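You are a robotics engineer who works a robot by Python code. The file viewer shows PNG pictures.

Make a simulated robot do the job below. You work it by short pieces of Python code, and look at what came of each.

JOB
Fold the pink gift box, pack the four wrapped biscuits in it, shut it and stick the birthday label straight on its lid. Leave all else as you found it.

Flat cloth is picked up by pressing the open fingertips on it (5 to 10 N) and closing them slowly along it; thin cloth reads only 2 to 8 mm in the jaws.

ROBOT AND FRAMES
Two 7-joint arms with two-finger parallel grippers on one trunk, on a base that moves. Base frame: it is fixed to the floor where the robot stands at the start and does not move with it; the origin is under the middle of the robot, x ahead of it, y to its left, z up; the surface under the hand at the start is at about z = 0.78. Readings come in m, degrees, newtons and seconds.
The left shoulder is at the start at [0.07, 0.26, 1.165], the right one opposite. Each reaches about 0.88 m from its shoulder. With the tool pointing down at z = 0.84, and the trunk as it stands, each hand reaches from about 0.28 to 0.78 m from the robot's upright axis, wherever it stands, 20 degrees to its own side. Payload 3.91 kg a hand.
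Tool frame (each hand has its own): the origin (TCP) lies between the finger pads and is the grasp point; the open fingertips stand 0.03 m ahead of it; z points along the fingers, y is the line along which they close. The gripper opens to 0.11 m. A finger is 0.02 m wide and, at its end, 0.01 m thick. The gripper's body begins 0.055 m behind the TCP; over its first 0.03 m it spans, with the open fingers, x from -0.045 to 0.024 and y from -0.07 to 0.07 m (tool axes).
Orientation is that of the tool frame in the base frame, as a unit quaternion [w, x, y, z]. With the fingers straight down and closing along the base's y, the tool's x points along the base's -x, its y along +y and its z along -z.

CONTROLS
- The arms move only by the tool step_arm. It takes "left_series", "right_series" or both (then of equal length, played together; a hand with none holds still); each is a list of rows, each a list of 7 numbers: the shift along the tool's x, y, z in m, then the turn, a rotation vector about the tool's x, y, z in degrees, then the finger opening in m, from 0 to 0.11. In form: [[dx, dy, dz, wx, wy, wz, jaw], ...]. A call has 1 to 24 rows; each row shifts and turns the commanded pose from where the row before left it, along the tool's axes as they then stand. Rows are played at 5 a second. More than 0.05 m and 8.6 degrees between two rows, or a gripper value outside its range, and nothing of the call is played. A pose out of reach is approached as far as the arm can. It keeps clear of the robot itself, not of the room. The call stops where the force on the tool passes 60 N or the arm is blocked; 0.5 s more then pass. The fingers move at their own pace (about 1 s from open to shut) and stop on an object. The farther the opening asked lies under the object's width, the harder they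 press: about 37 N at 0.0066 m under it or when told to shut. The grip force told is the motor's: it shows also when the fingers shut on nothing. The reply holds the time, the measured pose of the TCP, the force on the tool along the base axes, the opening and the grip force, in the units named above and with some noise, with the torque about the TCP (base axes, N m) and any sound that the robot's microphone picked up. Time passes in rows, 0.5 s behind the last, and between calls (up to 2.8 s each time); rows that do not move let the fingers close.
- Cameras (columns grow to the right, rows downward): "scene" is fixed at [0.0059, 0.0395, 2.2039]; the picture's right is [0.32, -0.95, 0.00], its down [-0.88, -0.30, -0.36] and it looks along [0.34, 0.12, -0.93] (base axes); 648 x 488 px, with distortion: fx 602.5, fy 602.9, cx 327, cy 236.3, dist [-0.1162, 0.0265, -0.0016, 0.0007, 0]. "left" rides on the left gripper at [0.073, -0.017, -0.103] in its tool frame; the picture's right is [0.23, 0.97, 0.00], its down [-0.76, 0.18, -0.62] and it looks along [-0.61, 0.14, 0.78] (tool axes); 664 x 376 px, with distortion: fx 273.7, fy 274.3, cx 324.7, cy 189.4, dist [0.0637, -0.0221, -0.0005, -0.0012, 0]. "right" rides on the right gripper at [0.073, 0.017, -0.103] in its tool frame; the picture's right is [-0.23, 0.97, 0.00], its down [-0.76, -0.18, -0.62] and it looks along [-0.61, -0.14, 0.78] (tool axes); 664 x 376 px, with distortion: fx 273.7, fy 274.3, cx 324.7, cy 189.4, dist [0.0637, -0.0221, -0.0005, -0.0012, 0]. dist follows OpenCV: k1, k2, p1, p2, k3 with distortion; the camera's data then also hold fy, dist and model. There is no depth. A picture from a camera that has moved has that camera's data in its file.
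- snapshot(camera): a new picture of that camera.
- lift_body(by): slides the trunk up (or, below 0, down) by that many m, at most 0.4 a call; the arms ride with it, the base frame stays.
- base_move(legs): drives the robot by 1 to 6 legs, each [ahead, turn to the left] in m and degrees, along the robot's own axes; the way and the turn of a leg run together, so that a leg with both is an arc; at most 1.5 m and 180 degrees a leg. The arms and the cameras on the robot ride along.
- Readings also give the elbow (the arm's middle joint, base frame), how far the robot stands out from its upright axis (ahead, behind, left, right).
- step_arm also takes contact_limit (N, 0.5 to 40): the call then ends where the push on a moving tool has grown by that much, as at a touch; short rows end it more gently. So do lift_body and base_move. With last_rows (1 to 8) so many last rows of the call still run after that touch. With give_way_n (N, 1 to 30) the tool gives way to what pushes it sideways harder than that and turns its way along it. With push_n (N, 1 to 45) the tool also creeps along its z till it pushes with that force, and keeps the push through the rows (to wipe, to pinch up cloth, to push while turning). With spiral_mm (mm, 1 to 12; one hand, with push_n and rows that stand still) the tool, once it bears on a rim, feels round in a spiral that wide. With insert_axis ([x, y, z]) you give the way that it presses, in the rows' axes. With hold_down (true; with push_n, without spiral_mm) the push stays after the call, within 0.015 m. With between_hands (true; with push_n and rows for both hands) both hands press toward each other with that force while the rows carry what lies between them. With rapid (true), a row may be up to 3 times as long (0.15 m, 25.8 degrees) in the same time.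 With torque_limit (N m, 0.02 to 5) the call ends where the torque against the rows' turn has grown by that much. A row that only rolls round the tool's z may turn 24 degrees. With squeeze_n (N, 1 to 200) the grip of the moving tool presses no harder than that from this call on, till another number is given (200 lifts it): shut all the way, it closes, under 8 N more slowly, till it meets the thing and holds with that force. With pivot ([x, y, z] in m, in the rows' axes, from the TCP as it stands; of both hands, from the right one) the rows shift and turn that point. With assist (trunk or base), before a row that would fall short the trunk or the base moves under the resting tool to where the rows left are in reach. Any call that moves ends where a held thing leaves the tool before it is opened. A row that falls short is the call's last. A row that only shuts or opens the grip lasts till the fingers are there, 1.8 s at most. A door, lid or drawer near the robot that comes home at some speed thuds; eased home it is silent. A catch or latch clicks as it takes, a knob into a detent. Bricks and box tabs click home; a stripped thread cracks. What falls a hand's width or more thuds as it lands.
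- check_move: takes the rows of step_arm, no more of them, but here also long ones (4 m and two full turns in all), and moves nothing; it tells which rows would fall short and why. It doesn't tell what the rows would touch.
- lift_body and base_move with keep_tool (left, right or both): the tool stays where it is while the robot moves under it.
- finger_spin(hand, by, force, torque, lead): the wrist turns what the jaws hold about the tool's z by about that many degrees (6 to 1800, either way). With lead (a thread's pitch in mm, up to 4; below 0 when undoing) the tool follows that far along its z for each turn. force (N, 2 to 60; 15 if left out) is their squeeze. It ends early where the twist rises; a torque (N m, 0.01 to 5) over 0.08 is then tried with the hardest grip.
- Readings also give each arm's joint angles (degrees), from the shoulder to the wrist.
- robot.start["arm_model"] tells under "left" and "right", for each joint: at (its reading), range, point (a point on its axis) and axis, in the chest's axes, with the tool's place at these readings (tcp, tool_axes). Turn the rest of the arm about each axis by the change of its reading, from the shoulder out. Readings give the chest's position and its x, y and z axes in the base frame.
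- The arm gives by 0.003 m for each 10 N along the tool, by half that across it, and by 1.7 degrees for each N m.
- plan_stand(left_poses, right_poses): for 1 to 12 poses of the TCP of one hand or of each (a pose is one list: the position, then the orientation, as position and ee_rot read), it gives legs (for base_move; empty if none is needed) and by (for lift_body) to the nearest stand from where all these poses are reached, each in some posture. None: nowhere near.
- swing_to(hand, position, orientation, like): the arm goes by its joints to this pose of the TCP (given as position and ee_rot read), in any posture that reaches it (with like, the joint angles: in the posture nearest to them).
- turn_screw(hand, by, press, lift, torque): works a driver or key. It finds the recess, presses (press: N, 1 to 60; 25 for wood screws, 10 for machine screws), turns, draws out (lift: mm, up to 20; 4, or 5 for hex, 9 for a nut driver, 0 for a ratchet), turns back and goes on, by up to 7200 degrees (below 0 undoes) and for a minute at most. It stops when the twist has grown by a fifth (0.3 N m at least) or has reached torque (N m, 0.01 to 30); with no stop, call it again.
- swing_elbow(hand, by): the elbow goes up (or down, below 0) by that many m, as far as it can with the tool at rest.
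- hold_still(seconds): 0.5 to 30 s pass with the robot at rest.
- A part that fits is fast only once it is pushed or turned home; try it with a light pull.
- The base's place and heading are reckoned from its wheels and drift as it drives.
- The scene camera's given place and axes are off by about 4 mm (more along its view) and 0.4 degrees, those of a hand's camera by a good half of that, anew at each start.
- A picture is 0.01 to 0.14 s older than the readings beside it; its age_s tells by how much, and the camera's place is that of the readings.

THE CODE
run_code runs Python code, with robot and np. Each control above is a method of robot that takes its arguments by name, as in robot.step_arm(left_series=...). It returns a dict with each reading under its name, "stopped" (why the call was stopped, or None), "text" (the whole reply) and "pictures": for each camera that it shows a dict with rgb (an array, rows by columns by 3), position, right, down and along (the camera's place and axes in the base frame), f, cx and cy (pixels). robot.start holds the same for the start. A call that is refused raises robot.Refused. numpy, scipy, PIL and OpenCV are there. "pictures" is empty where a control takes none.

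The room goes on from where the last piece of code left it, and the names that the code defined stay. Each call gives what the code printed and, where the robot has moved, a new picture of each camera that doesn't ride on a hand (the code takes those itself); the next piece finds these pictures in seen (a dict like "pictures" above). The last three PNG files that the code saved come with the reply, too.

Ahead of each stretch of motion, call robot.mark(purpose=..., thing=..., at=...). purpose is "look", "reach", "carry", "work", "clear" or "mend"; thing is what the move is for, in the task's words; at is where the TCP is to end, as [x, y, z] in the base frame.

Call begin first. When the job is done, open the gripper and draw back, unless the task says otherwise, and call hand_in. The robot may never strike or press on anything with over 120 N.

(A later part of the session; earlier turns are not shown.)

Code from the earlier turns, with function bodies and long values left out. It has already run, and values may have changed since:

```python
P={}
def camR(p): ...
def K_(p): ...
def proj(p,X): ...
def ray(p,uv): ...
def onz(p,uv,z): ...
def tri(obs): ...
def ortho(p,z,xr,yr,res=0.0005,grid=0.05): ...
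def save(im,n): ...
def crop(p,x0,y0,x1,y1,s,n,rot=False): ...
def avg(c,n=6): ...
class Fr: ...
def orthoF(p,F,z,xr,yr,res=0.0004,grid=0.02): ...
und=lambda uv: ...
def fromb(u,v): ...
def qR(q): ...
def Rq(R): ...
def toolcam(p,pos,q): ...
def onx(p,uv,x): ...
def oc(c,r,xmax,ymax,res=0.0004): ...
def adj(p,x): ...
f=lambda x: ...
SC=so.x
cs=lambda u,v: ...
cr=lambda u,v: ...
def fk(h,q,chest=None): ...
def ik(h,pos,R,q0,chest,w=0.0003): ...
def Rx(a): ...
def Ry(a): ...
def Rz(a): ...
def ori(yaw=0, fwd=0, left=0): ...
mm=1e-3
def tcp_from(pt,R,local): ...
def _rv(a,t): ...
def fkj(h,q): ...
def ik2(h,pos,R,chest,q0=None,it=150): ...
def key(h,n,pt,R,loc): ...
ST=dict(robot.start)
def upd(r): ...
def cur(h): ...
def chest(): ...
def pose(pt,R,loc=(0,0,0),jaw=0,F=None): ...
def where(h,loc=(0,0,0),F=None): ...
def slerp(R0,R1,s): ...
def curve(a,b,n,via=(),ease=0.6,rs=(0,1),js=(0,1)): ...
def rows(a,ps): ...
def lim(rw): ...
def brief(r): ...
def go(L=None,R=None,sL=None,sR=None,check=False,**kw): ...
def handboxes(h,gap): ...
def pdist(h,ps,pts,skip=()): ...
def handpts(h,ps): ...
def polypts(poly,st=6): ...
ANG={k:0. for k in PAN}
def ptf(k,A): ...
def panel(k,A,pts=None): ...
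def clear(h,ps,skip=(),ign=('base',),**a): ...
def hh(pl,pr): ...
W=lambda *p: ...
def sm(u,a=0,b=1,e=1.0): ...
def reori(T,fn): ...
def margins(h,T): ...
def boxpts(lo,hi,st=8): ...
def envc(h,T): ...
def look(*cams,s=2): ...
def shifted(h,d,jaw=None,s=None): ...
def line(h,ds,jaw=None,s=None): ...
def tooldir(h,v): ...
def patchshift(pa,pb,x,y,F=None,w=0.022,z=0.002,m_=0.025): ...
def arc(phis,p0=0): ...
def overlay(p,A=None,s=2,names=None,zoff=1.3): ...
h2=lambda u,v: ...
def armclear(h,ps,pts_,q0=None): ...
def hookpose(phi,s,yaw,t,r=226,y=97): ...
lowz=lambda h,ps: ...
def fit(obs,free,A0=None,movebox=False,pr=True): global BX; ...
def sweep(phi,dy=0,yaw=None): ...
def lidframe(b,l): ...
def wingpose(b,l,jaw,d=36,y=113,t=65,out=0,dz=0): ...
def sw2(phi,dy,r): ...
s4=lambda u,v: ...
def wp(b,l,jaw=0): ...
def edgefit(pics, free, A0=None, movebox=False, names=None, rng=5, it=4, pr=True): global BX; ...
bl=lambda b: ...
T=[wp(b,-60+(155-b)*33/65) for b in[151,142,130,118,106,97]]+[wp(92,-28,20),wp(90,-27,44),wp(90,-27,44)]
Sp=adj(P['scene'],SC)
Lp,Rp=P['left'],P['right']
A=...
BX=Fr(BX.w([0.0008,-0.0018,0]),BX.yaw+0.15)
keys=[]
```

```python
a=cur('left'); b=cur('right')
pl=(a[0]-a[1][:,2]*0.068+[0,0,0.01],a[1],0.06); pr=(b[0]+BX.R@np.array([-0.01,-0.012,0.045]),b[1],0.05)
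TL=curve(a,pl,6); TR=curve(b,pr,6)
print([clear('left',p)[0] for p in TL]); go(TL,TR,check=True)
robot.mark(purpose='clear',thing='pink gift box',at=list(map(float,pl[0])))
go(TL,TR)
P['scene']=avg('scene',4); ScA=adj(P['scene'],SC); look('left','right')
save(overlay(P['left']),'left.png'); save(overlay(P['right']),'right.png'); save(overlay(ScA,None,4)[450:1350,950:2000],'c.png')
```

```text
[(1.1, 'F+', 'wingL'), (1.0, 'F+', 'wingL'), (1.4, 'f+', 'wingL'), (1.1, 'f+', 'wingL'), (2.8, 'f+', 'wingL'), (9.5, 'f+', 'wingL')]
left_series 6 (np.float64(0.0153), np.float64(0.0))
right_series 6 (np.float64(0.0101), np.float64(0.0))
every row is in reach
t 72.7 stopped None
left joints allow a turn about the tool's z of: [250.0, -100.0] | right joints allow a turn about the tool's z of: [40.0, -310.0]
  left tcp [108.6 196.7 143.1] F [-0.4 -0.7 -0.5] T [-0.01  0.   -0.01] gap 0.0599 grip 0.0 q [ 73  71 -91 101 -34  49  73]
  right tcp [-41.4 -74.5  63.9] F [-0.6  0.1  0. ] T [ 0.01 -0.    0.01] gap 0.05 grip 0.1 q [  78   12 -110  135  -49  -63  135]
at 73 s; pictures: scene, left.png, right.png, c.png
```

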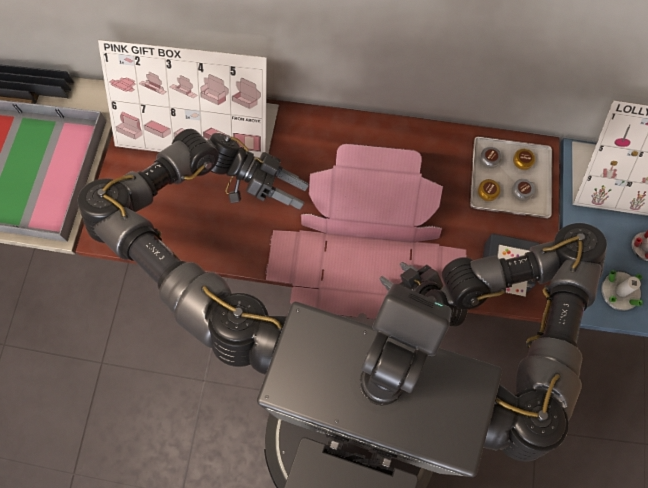

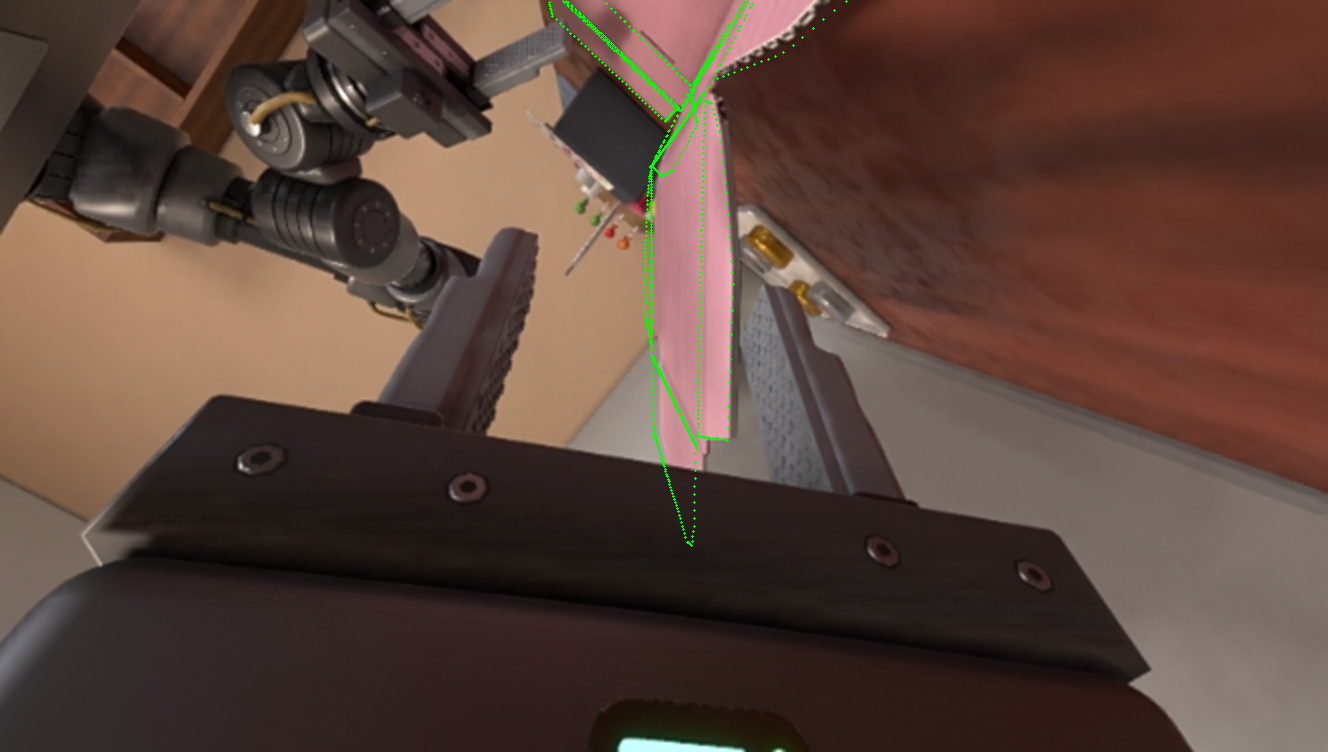

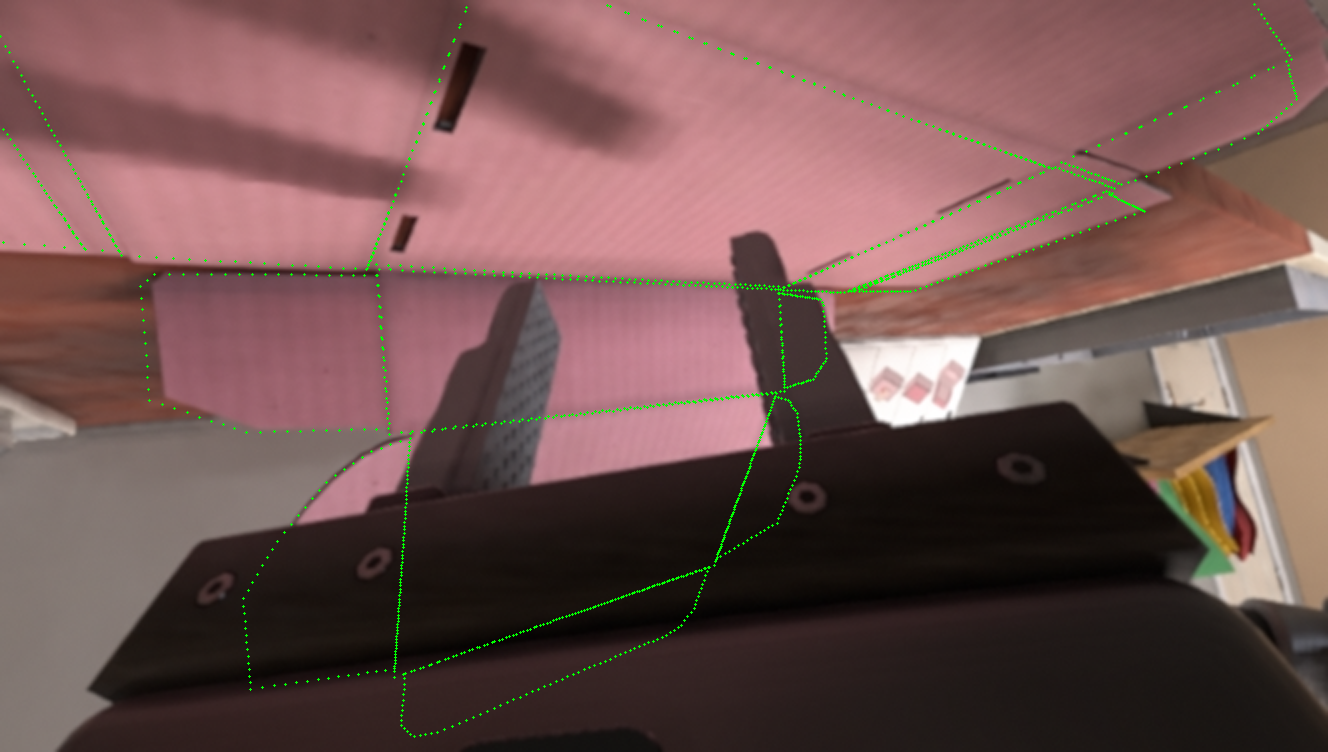

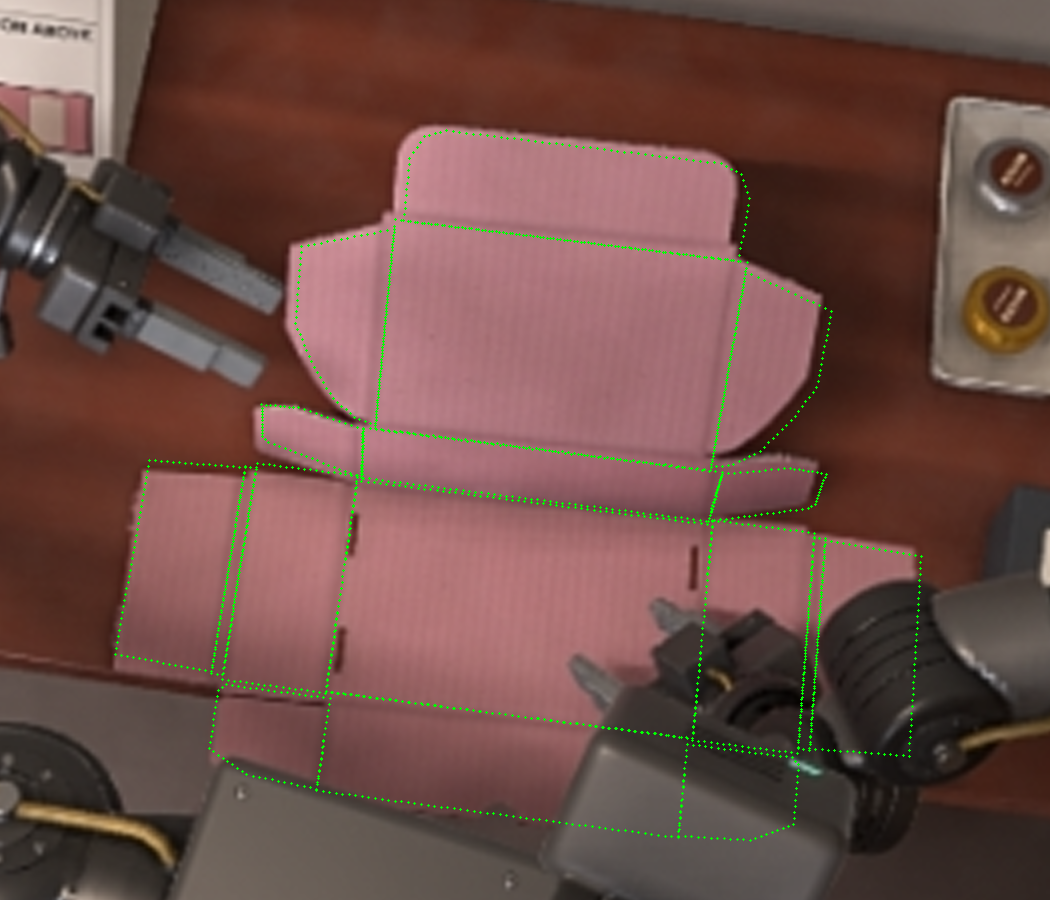

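```python
robot.mark(purpose='reach',thing='pink gift box front wall',at=list(map(float,W(-120,-65,30))))
r=upd(robot.base_move(legs=[[-0.205,12.0]])); brief(r); print(ST['robot x, y, heading'],ST['chest position'])
P['scene']=avg('scene',4); Sp=adj(P['scene'],SC); look('left','right')
save(overlay(P['left']),'left.png'); save(overlay(P['right']),'right.png'); save(overlay(Sp,None,4)[450:1350,950:2000],'c.png')
```

```text
t 74.4 stopped None
  left tcp [-146.3  311.   142.2] F [0.3 0.  1. ] T [ 0.02  0.01 -0.01] gap 0.0599 grip 0.1 q [ 73  71 -91 101 -34  49  73]
  right tcp [-239.8   15.7   64.1] F [-0.4  0.3 -0.5] T [0.02 0.03 0.02] gap 0.05 grip 0.1 q [  78   12 -110  135  -49  -63  135]
[-0.1121, -0.021, 11.8] [-0.1092, -0.0207, 1.165]
at 74 s; pictures: scene, left.png, right.png, c.png
```

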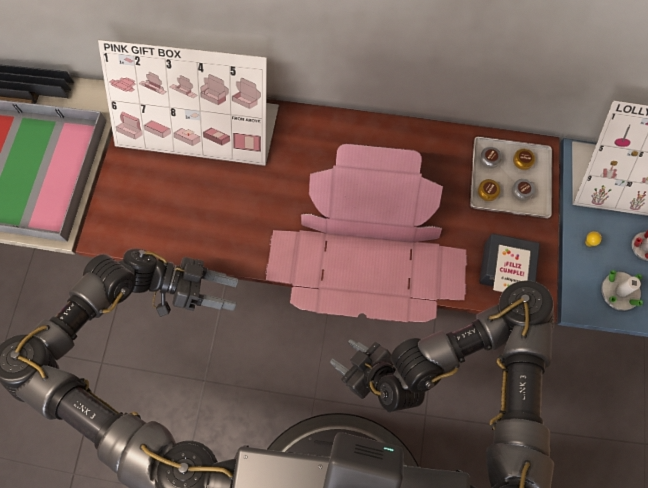

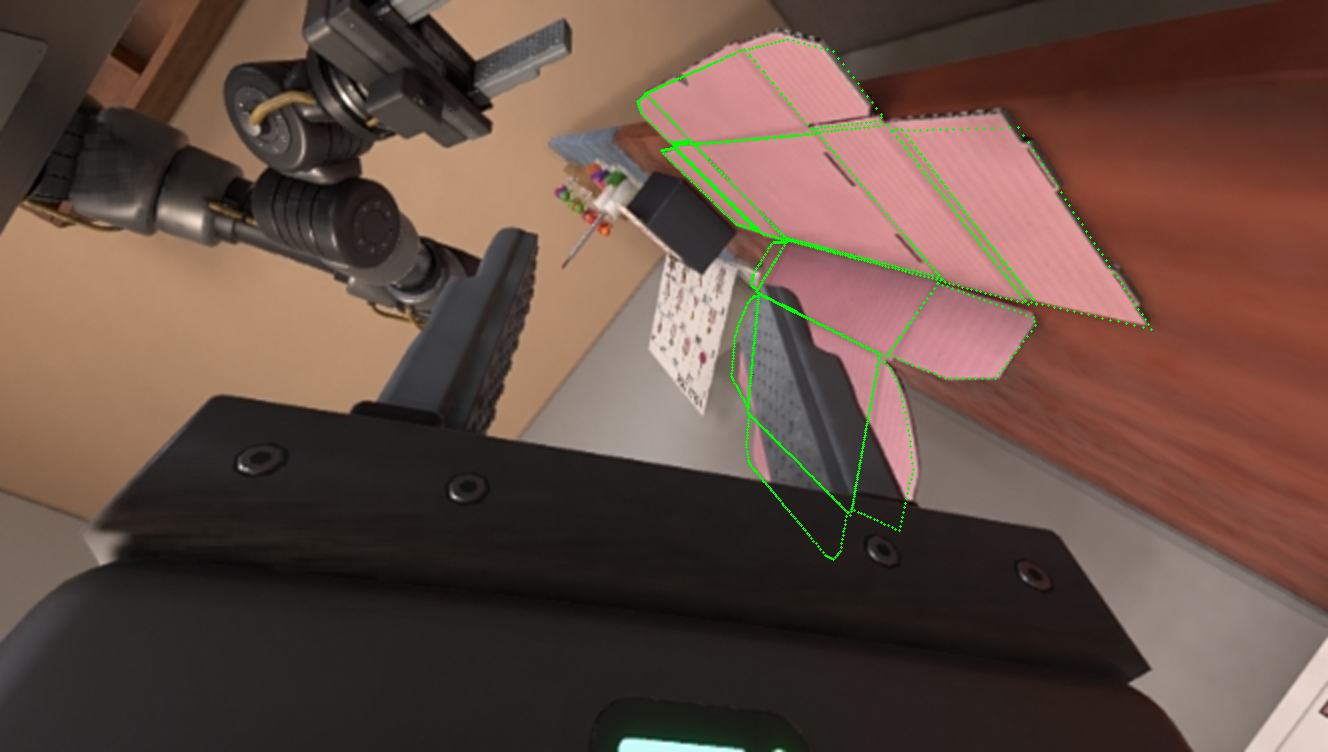

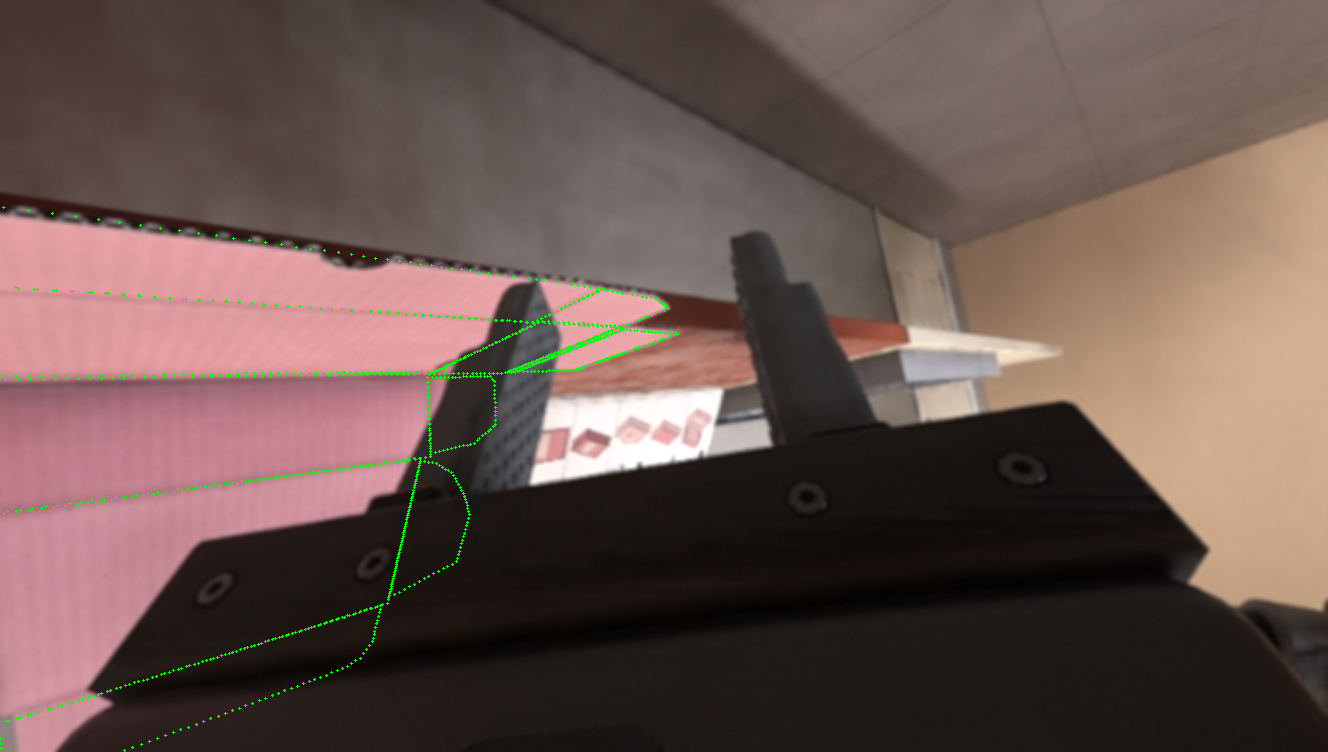

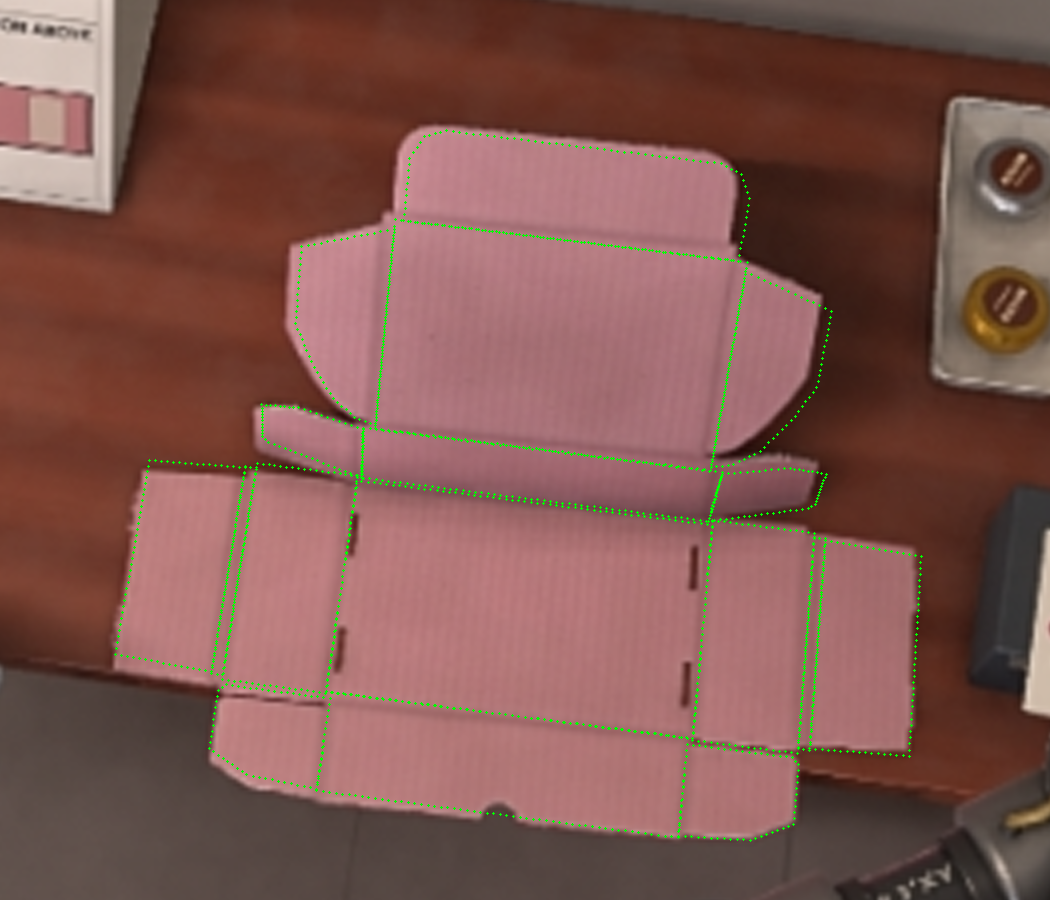

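```python
Lp,Rp=P['left'],P['right']
A,ds=fit([(Sp,s4(291,246),'wingL',(249,155)),(Sp,s4(823,296),'wingR',(249,-155)),(Sp,s4(738,245),'lid',(274,-102)),(Sp,s4(384,214),'lid',(274,102)),(Sp,s4(818,461),'bearR',(117,-177)),(Sp,s4(254,411),'bearL',(117,177)),(Sp,s4(145,470),'inL',(66.5,243.5)),(Sp,s4(916,549),'inR',(66.5,-243.5)),(Sp,s4(113,667),'inL',(-62.5,243.5)),(Sp,s4(908,748),'inR',(-62.5,-243.5)),(Sp,s4(210,761),'fearL',(-113.5,177)),(Sp,s4(798,820),'fearR',(-113.5,-177))],['back','lid','bearL','bearR'],movebox=True)
A2,dl=fit([(Lp,h2(1002,114),'inL',(-62.5,243.5)),(Lp,h2(1146,324),'inL',(66.5,243.5)),(Lp,h2(812,127),'base',(-69,110)),(Lp,h2(663,151),'inR',(-62.5,-243.5)),(Lp,h2(1000,376),'bearL',(117,177)),(Lp,h2(886,358),'back',(135,106)),(Lp,h2(826,153),'base',(-50,106.5)),(Lp,h2(919,261),'base',(54,106.5)),(Rp,h2(350,250),'front',(-130.5,0,0))],[],A,movebox=True)
```

```text
{'back': 73.6, 'lid': -22.9, 'bearL': -14.5, 'bearR': -18.1} [-1.91  1.17  1.58] res [ 0.3 -0.3 -0.2 -0.1 -0.2  0.6  0.3 -0.1  0.  -0.  -0.  -0.  -0.6  0.5
  0.1 -0.1  0.1  0.1  0.5  0.   0.1 -0.4 -0.3 -0.1]
{} [ 0.05 -2.13  1.41] res [-0.   1.  -0.4 -1.4 -1.5  1.4  0.2  1.6 -1.  -0.9  1.3 -0.4 -0.1 -0.
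  1.  -0.2  1.   0.4]
at 74 s; pictures: none, as the robot has not moved
```

```python
def compose(F,d): return Fr(F.w([d[0]*mm,d[1]*mm,0]),F.yaw+d[2])
SD=[np.eye(3),np.zeros(3)]   # true floor frame -> wheel-reckoned frame
def reregister(Fscene,Fhand):
    R=Fhand.R@Fscene.R.T; t=Fhand.o-R@Fscene.o
    SD[1]=R@SD[1]+t; SD[0]=R@SD[0]
def scn(p=None):
    q=adj(p or avg('scene',4),SC); q['position']=SD[0]@q['position']+SD[1]
    for k in('right','down','along'): q[k]=SD[0]@q[k]
    return q
Fs,Fh=compose(BX,ds),compose(BX,dl); reregister(Fs,Fh); BX=Fh; Sp=scn(P['scene'])
A,_=fit([(Sp,s4(291,246),'wingL',(249,155)),(Sp,s4(823,296),'wingR',(249,-155)),(Sp,s4(738,245),'lid',(274,-102)),(Sp,s4(384,214),'lid',(274,102)),(Sp,s4(818,461),'bearR',(117,-177)),(Sp,s4(254,411),'bearL',(117,177)),(Lp,h2(1000,376),'bearL',(117,177)),(Lp,h2(886,358),'back',(135,106)),(Lp,h2(1033,317),'bearL',(79,177))],['back','lid','bearL','bearR'])
ANG.update(A); print(BX.o,BX.yaw)
save(overlay(Lp),'left.png'); save(overlay(Rp),'right.png'); save(orthoF(Sp,BX,0.0,(-0.16,0.1),(-0.42,0.42),res=0.0006),'a.png')
```

```text
{'back': 74.4, 'lid': -24.4, 'bearL': -15.5, 'bearR': -18.5} [] res [ 0.3 -0.3 -0.3 -0.1 -0.2  0.6  0.3 -0.1 -0.   0.   0.1 -0.3 -0.9 -0.6
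  0.8 -0.7  1.   0. ]
[0.47396772 0.0957996  0.78      ] 11.863920885858702
at 74 s; pictures: left.png, right.png, a.png
```

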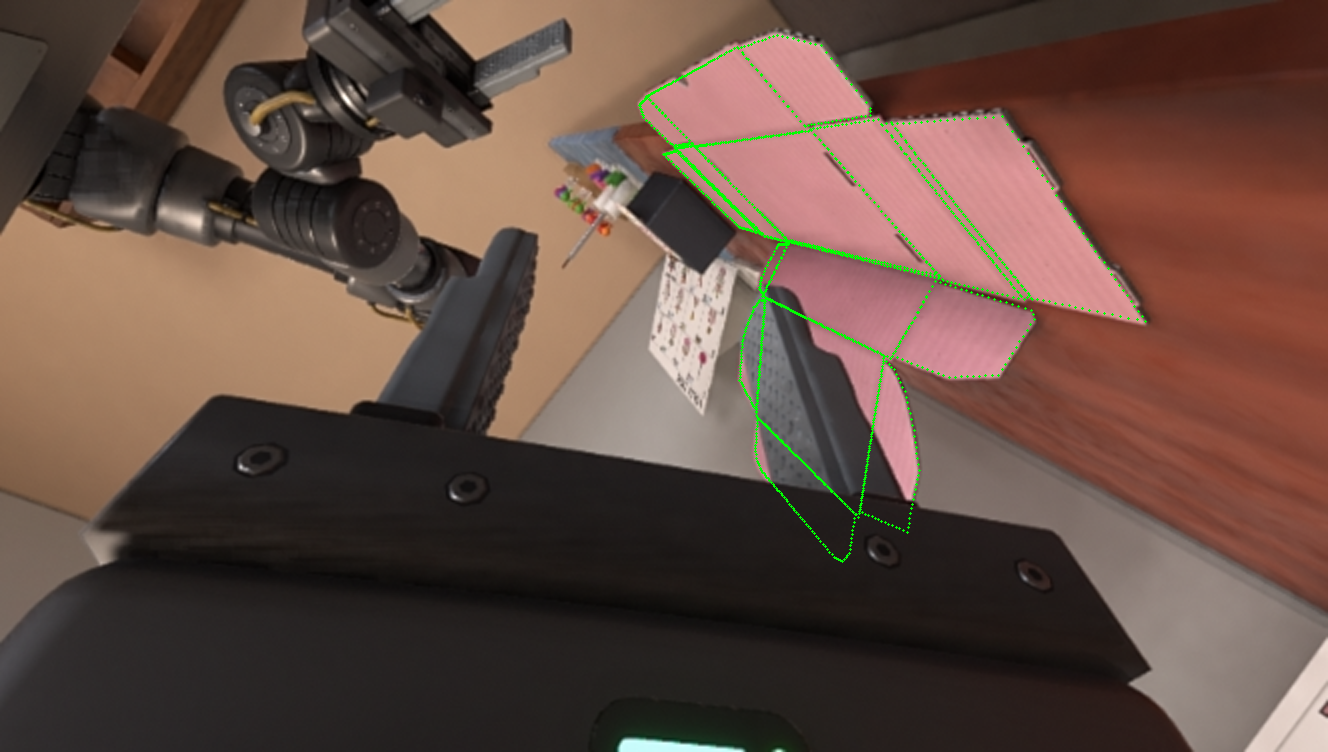

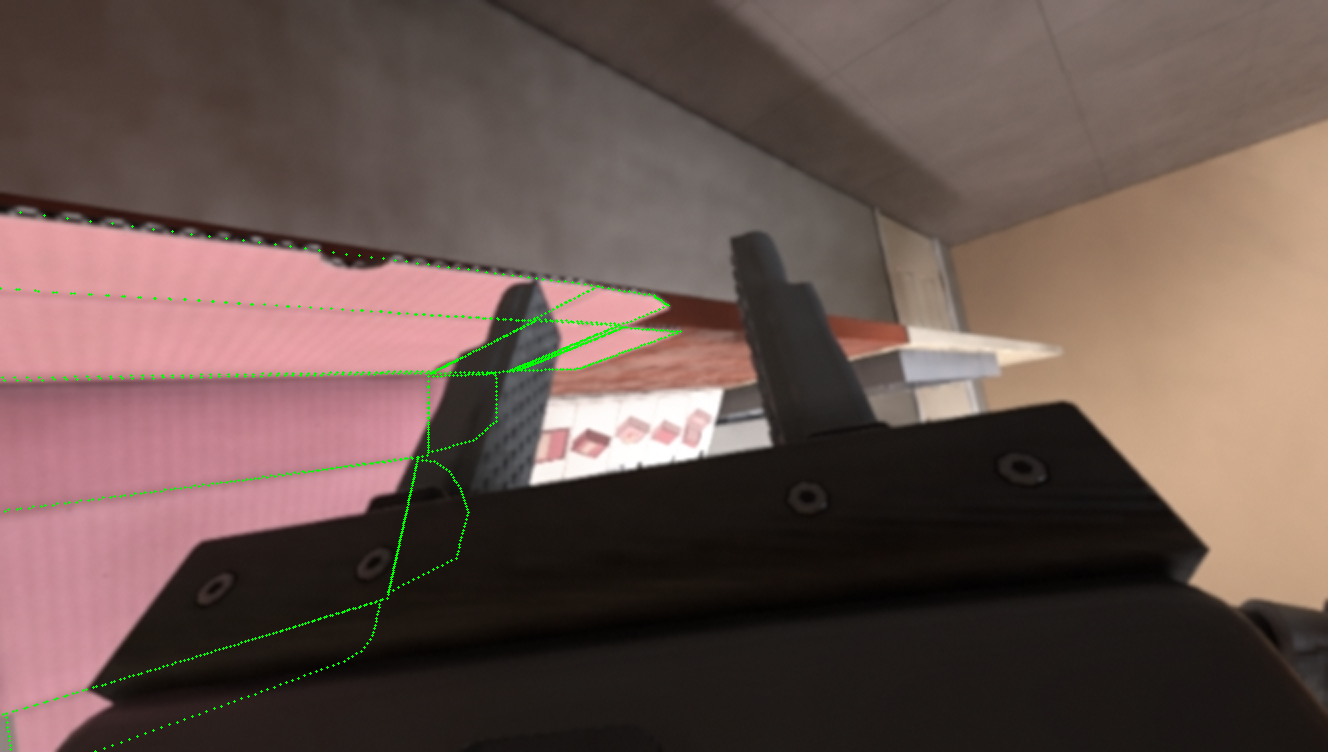

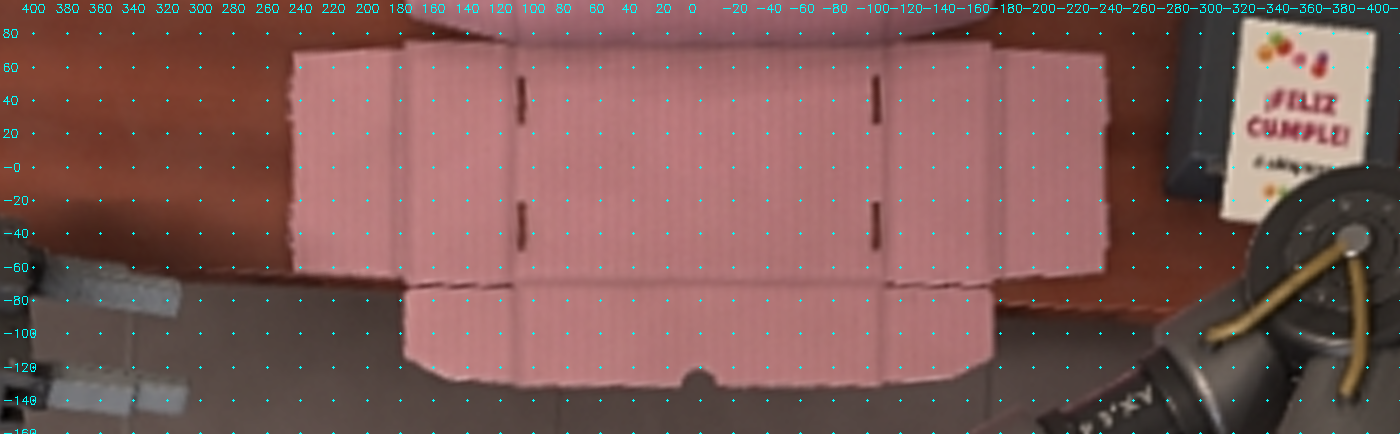

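```python
def frontpose(th,gap=50,y=-65,tilt=30,off=0,s=None):
    a=np.radians(th); u=np.array([-np.cos(a),0,np.sin(a)]); nrm=np.array([-np.sin(a),0,-np.cos(a)]); c=np.array([-68.5,y,1.2])
    R=ori(90,tilt,0)
    if th<90-tilt: tip=c+62*u+1.2*nrm+R[:,2]*(s if s is not None else 15-3*sm(th,0,35,0))
    else: tip=c+50*u+1.2*nrm
    return pose(tip+R[:,1]*off,R,[0,gap/2,30],gap)
pL=pose([12,57,12],ori(-8),[0,0,30],70)
f0=frontpose(0,off=4)
n=19
TL=curve(cur('left'),pL,n,via=[W(-70,200,165),pL[0]+[0,0,0.09]])
TR=curve(cur('right'),f0,n,via=[f0[0]-f0[1][:,2]*0.07+BX.R@np.array([-0.02,0,0])],rs=(0,0.85))
print(margins('left',TL),margins('right',TR)); print(min(clear('left',p,ign=())[0] for p in TL),[clear('right',p)[0] for p in TR[-8:]],min(hh(a,b) for a,b in zip(TL,TR)))
go(TL,TR,check=True)
TF=[frontpose(t) for t in [2,9,19,31,44,57,70,83,96,109,120,129,135,139]]
ph=pose([12,57,2.6],ori(-8),[0,0,30],70)
print(margins('right',TF),min(hh(ph,b) for b in TF),clear('left',ph,front=139),clear('right',TF[-1],front=139))
```

```text
([41, 40, 38, 37, 36, 35, 36, 37, 36, 35, 33, 32, 29, 27, 25, 23, 21, 20, 19], array([  93.,   -3., -120.,   60.,  -65.,   17.,  148.])) ([8, 8, 8, 8, 9, 9, 10, 11, 13, 14, 16, 17, 19, 19, 18, 16, 17, 17, 17], array([  96.,   -2., -127.,  115.,  -67.,  -37.,  117.]))
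(11.0, 'f+', 'base') [(36.0, 'f-', 'front'), (30.0, 'f+', 'front'), (21.2, 'f+', 'front'), (13.4, 'f+', 'front'), (8.6, 'f+', 'front'), (6.8, 'f+', 'front'), (5.4, 'f+', 'front'), (4.5, 'f+', 'front')] (np.float64(61.0), 'cam')
left_series 19 (np.float64(0.0263), np.float64(5.8))
right_series 19 (np.float64(0.0112), np.float64(3.53))
every row is in reach
([17, 17, 18, 18, 19, 20, 20, 21, 21, 22, 22, 22, 22, 22], array([ 100.,    5., -121.,  101.,  -61.,  -26.,   95.])) (np.float64(13.7), 'body') [(10.2, 'f+', 'sideL'), (17.0, 'F-', 'front')] [(1.4, 'f+', 'front'), (34.0, 'f+', 'fearR')]
at 74 s; pictures: scene
```

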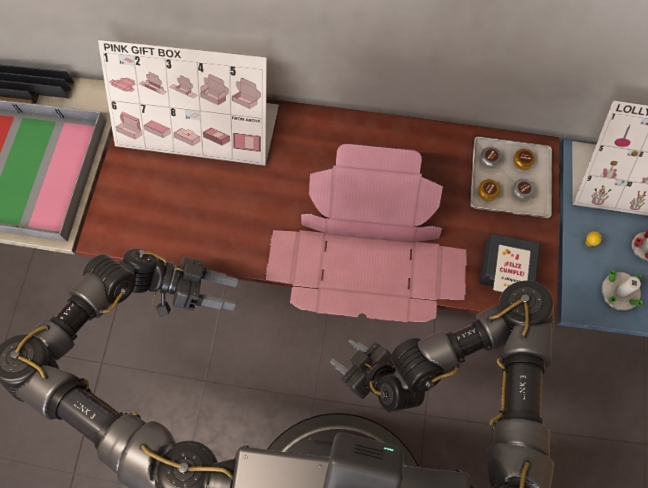

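```python
FY=-74
f0=frontpose(0,off=4,y=FY)
TR=curve(cur('right'),f0,n,via=[f0[0]-f0[1][:,2]*0.07+BX.R@np.array([-0.02,0,0])],rs=(0,0.85))
robot.mark(purpose='reach',thing='pink gift box front wall',at=list(map(float,f0[0])))
go(TL,TR)
def hold(h,n=25,depth=16,jaw=None):
    j=cur(h)[2]*1000 if jaw is None else jaw
    T=line(h,[(0,0,-z) for z in np.arange(4,depth+1,3)],j)
    r=go(**{h[0].upper():T},contact_limit=6)
    r=upd(robot.step_arm(**{h+'_series':[[0,0,0,0,0,0,j*mm]]*4},push_n=n,hold_down=True,insert_axis=tooldir(h,(0,0,-1)))); brief(r)
robot.mark(purpose='work',thing='pink gift box (hold its base down)',at=list(map(float,W(12,57,32.6))))
hold('left',30,jaw=70)
print(where('left',[0,39,30]),where('left',[0,-39,30]),where('right',[0,25,30]))
look('left','right'); save(overlay(P['left']),'left.png'); save(overlay(P['right']),'right.png')
```

```text
t 78.9 stopped None
left joints allow a turn about the tool's z of: [340.0, -30.0] | right joints allow a turn about the tool's z of: [60.0, -290.0]
  left tcp [10.  57.  42.9] F [-0.6  0.   0.2] T [-0.01  0.02  0.03] gap 0.0699 grip 0.0 q [  90   -2 -111   57  -72   11  143]
  right tcp [-122.2  -73.9   22.9] F [0.4 0.7 0.4] T [-0.04 -0.   -0.04] gap 0.05 grip 0.1 q [  94    1 -125  116  -69  -39  116]
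t 80.6 stopped stopped in row 5 (left hand): the force on the tool changed by as much as was asked; the commanded pose now lies on the row's line, as far along as the tool got
left joints allow a turn about the tool's z of: [340.0, -40.0] | stopped in row 5 (left hand): the force on the tool changed by as much as was asked; the commanded pose now lies on the row's line, as far along as the tool got
  left tcp [ 9.2 57.2 34.3] F [ 0.1 -0.5  0.6] T [0.01 0.01 0.  ] gap 0.0699 grip 0.2 q [  89   -2 -111   56  -72   10  142]
  right tcp [-122.5  -73.9   23. ] F [-0.2 -0.7  0.9] T [-0.01  0.03  0.01] gap 0.05 grip 0.0 q [  94    1 -125  116  -69  -39  116]
t 81.6 stopped None
left joints allow a turn about the tool's z of: [340.0, -40.0]
  left tcp [ 9.1 57.3 34. ] F [-1.6  1.3 30.3] T [ 0.1   0.15 -0.04] gap 0.0698 grip 0.0 q [  88   -3 -111   55  -72   10  142]
  right tcp [-124.3  -74.4   23.5] F [ 0.5 -0.4  0. ] T [ 0.01 -0.01  0.02] gap 0.05 grip 0.1 q [  94    1 -125  116  -69  -39  116]
[14.7 95.8  4. ] [ 4.  18.6  4. ] [-130.6  -74.3  -15. ]
at 82 s; pictures: scene, left.png, right.png
```

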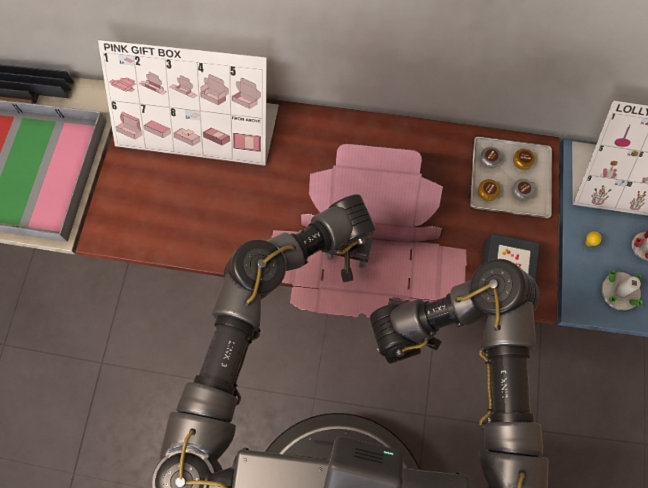

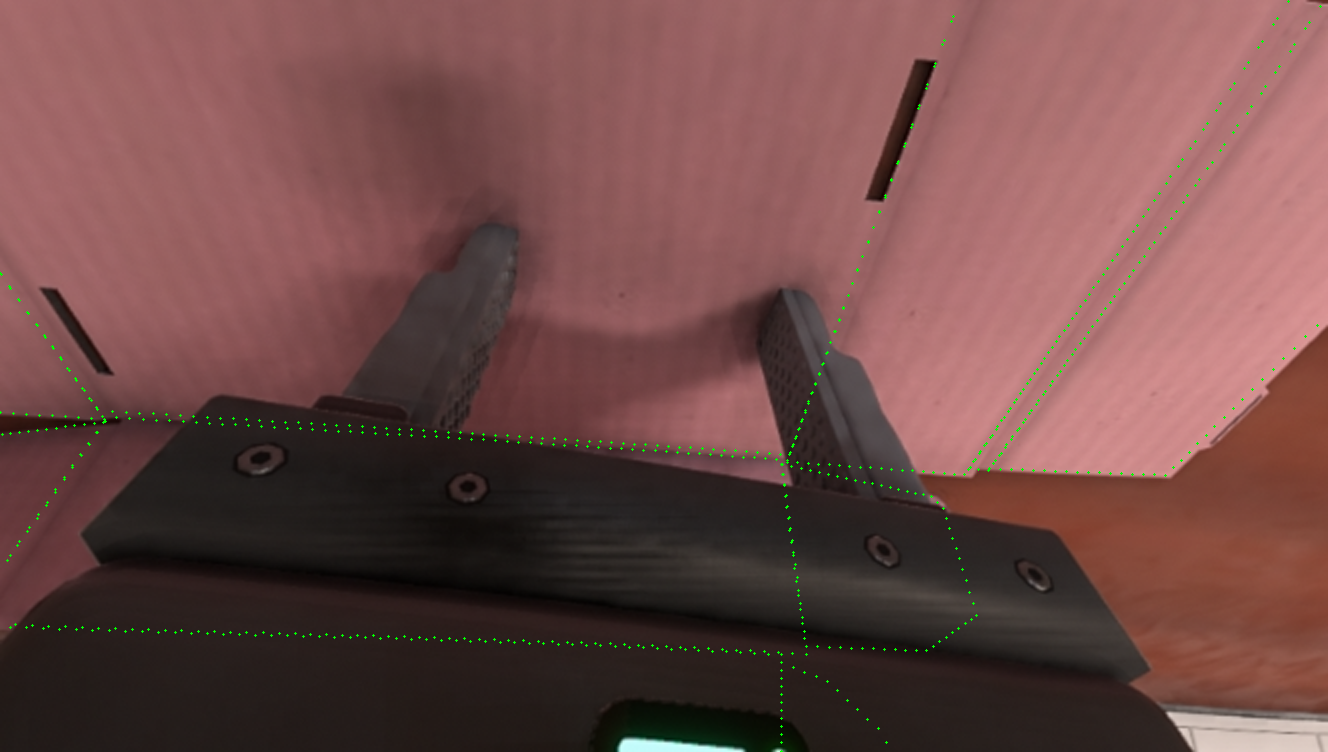

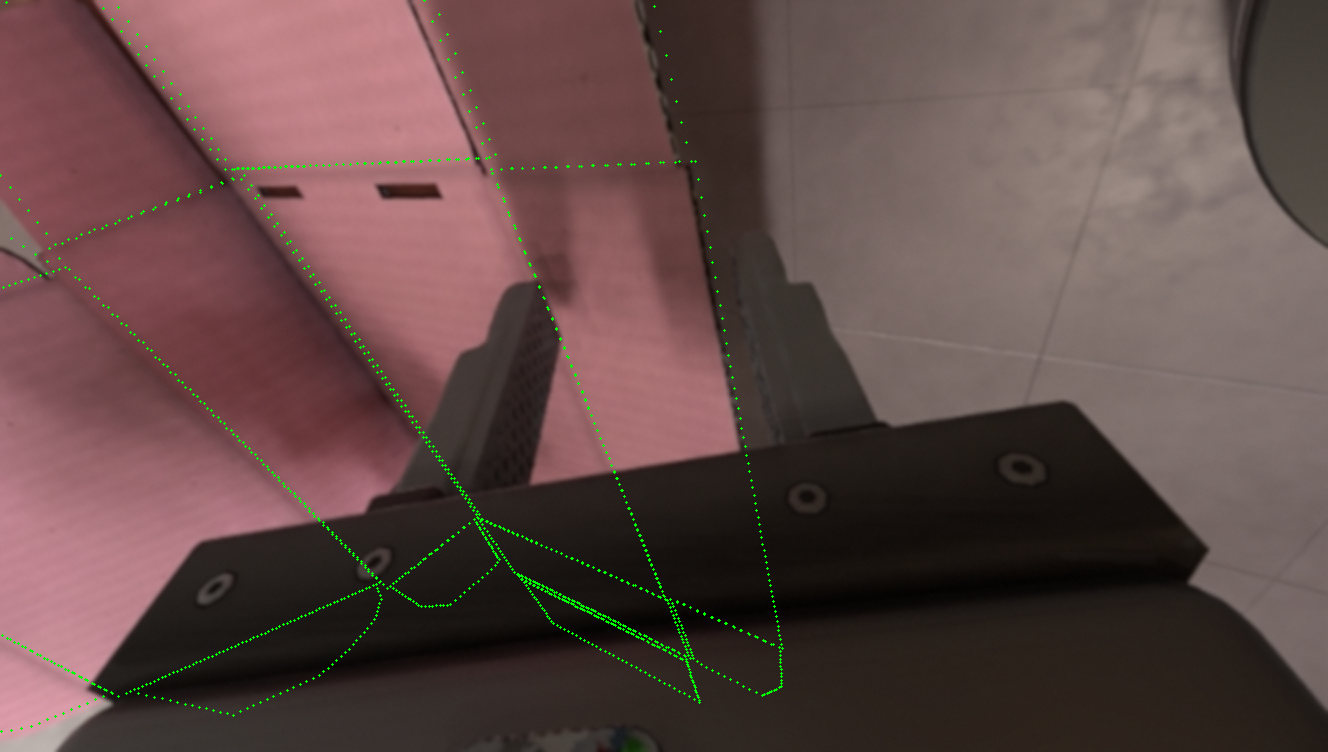

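```python
BX=Fr(BX.w([0.002,0.0023,0.0008]),BX.yaw)
TF=[frontpose(0,y=FY,off=1)]+[frontpose(t,y=FY) for t in [4,12,23,35,47,59,72,85,98,110,121,130,136,139]]
robot.mark(purpose='work',thing='pink gift box front wall (fold up)',at=list(map(float,TF[-1][0])))
go(R=TF)
look('left','right'); A=dict(front=137); save(overlay(P['left'],A),'left.png'); save(overlay(P['right'],A),'right.png')
```

```text
t 85.1 stopped None
right joints allow a turn about the tool's z of: [90.0, -270.0]
  left tcp [ 7.4 54.8 33.1] F [ 0.1  1.7 31.3] T [0.11 0.09 0.04] gap 0.0698 grip 0.1 q [  88   -3 -111   54  -71   10  142]
  right tcp [-26.  -72.5  76.3] F [-7.5  1.2  2.2] T [0.04 0.22 0.03] gap 0.0505 grip 2.3 q [  99    7 -120  100  -61  -26   92]
at 85 s; pictures: scene, left.png, right.png
```

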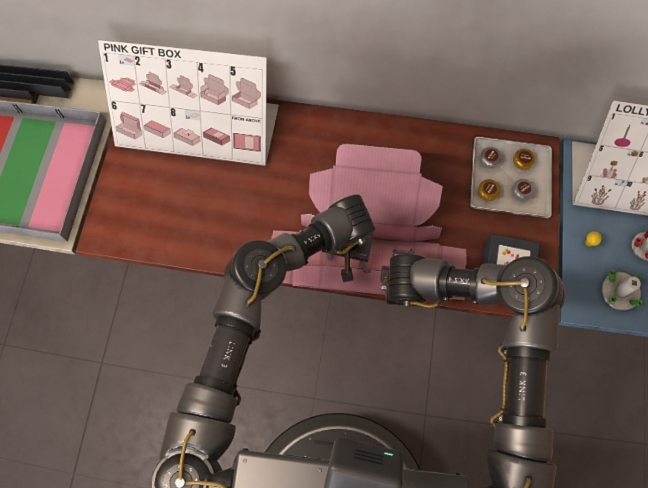

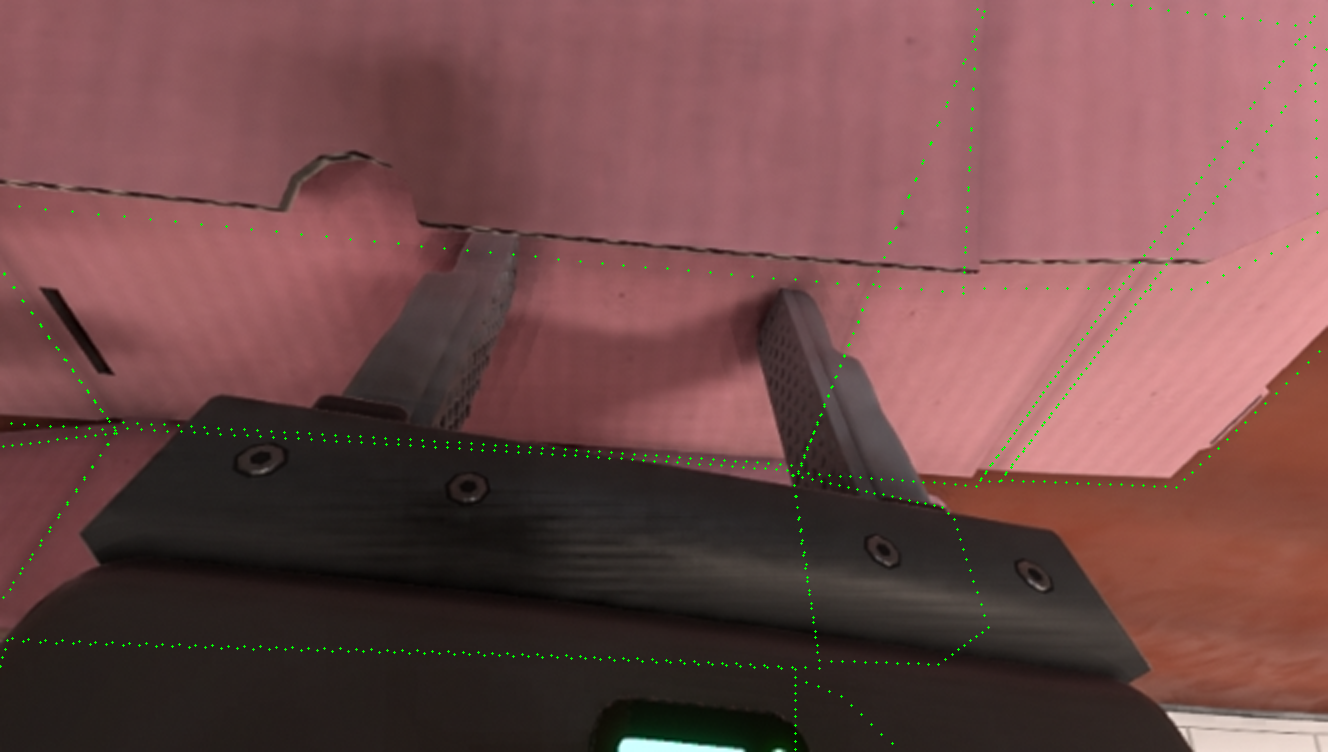

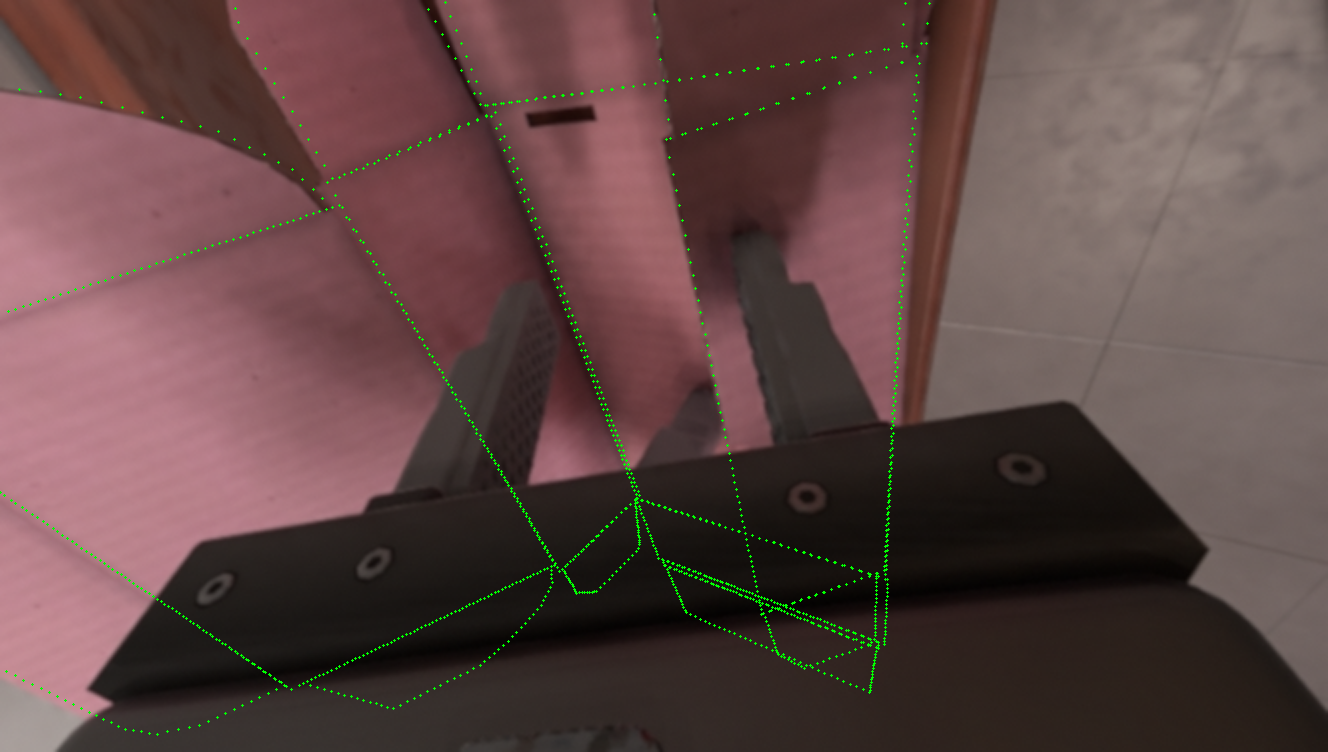

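```python
pp=pose([-77,FY,24],ori(90,8,0),[0,0,30],44)
T=[frontpose(t,y=FY) for t in [143,146,143,132,117,102]]
T+=curve(T[-1],pp,6,ease=0.3,via=[(T[-1][0]+pp[0])/2+BX.R@np.array([-0.008,0,0.004])])
print([clear('right',p,front=78)[0] for p in T[5:]],min(hh(cur('left'),p) for p in T))
go(R=T,sR=TF[-1])
look('left','right'); A=dict(front=80); save(overlay(P['right'],A),'right.png'); Sp=scn(); save(overlay(Sp,A,4)[450:1350,950:2000],'c.png')
```

```text
[(4.5, 'f+', 'front'), (-2.6, 'f+', 'front'), (-1.7, 'f+', 'front'), (7.0, 'f+', 'front'), (15.1, 'f+', 'front'), (20.7, 'F+', 'front'), (18.6, 'f-', 'front')] (np.float64(18.0), 'body')
t 89.0 stopped None
right joints allow a turn about the tool's z of: [90.0, -270.0]
  left tcp [ 7.5 54.8 33.1] F [-1.9  1.6 31.3] T [0.11 0.16 0.07] gap 0.0698 grip 0.0 q [  88   -3 -111   54  -71   10  142]
  right tcp [-75.5 -72.6  55.3] F [-0.8 -0.2  0.2] T [0.   0.02 0.02] gap 0.0433 grip 0.0 q [  97    8 -117   96  -64   -4   88]
at 89 s; pictures: scene, left.png, right.png, c.png
```

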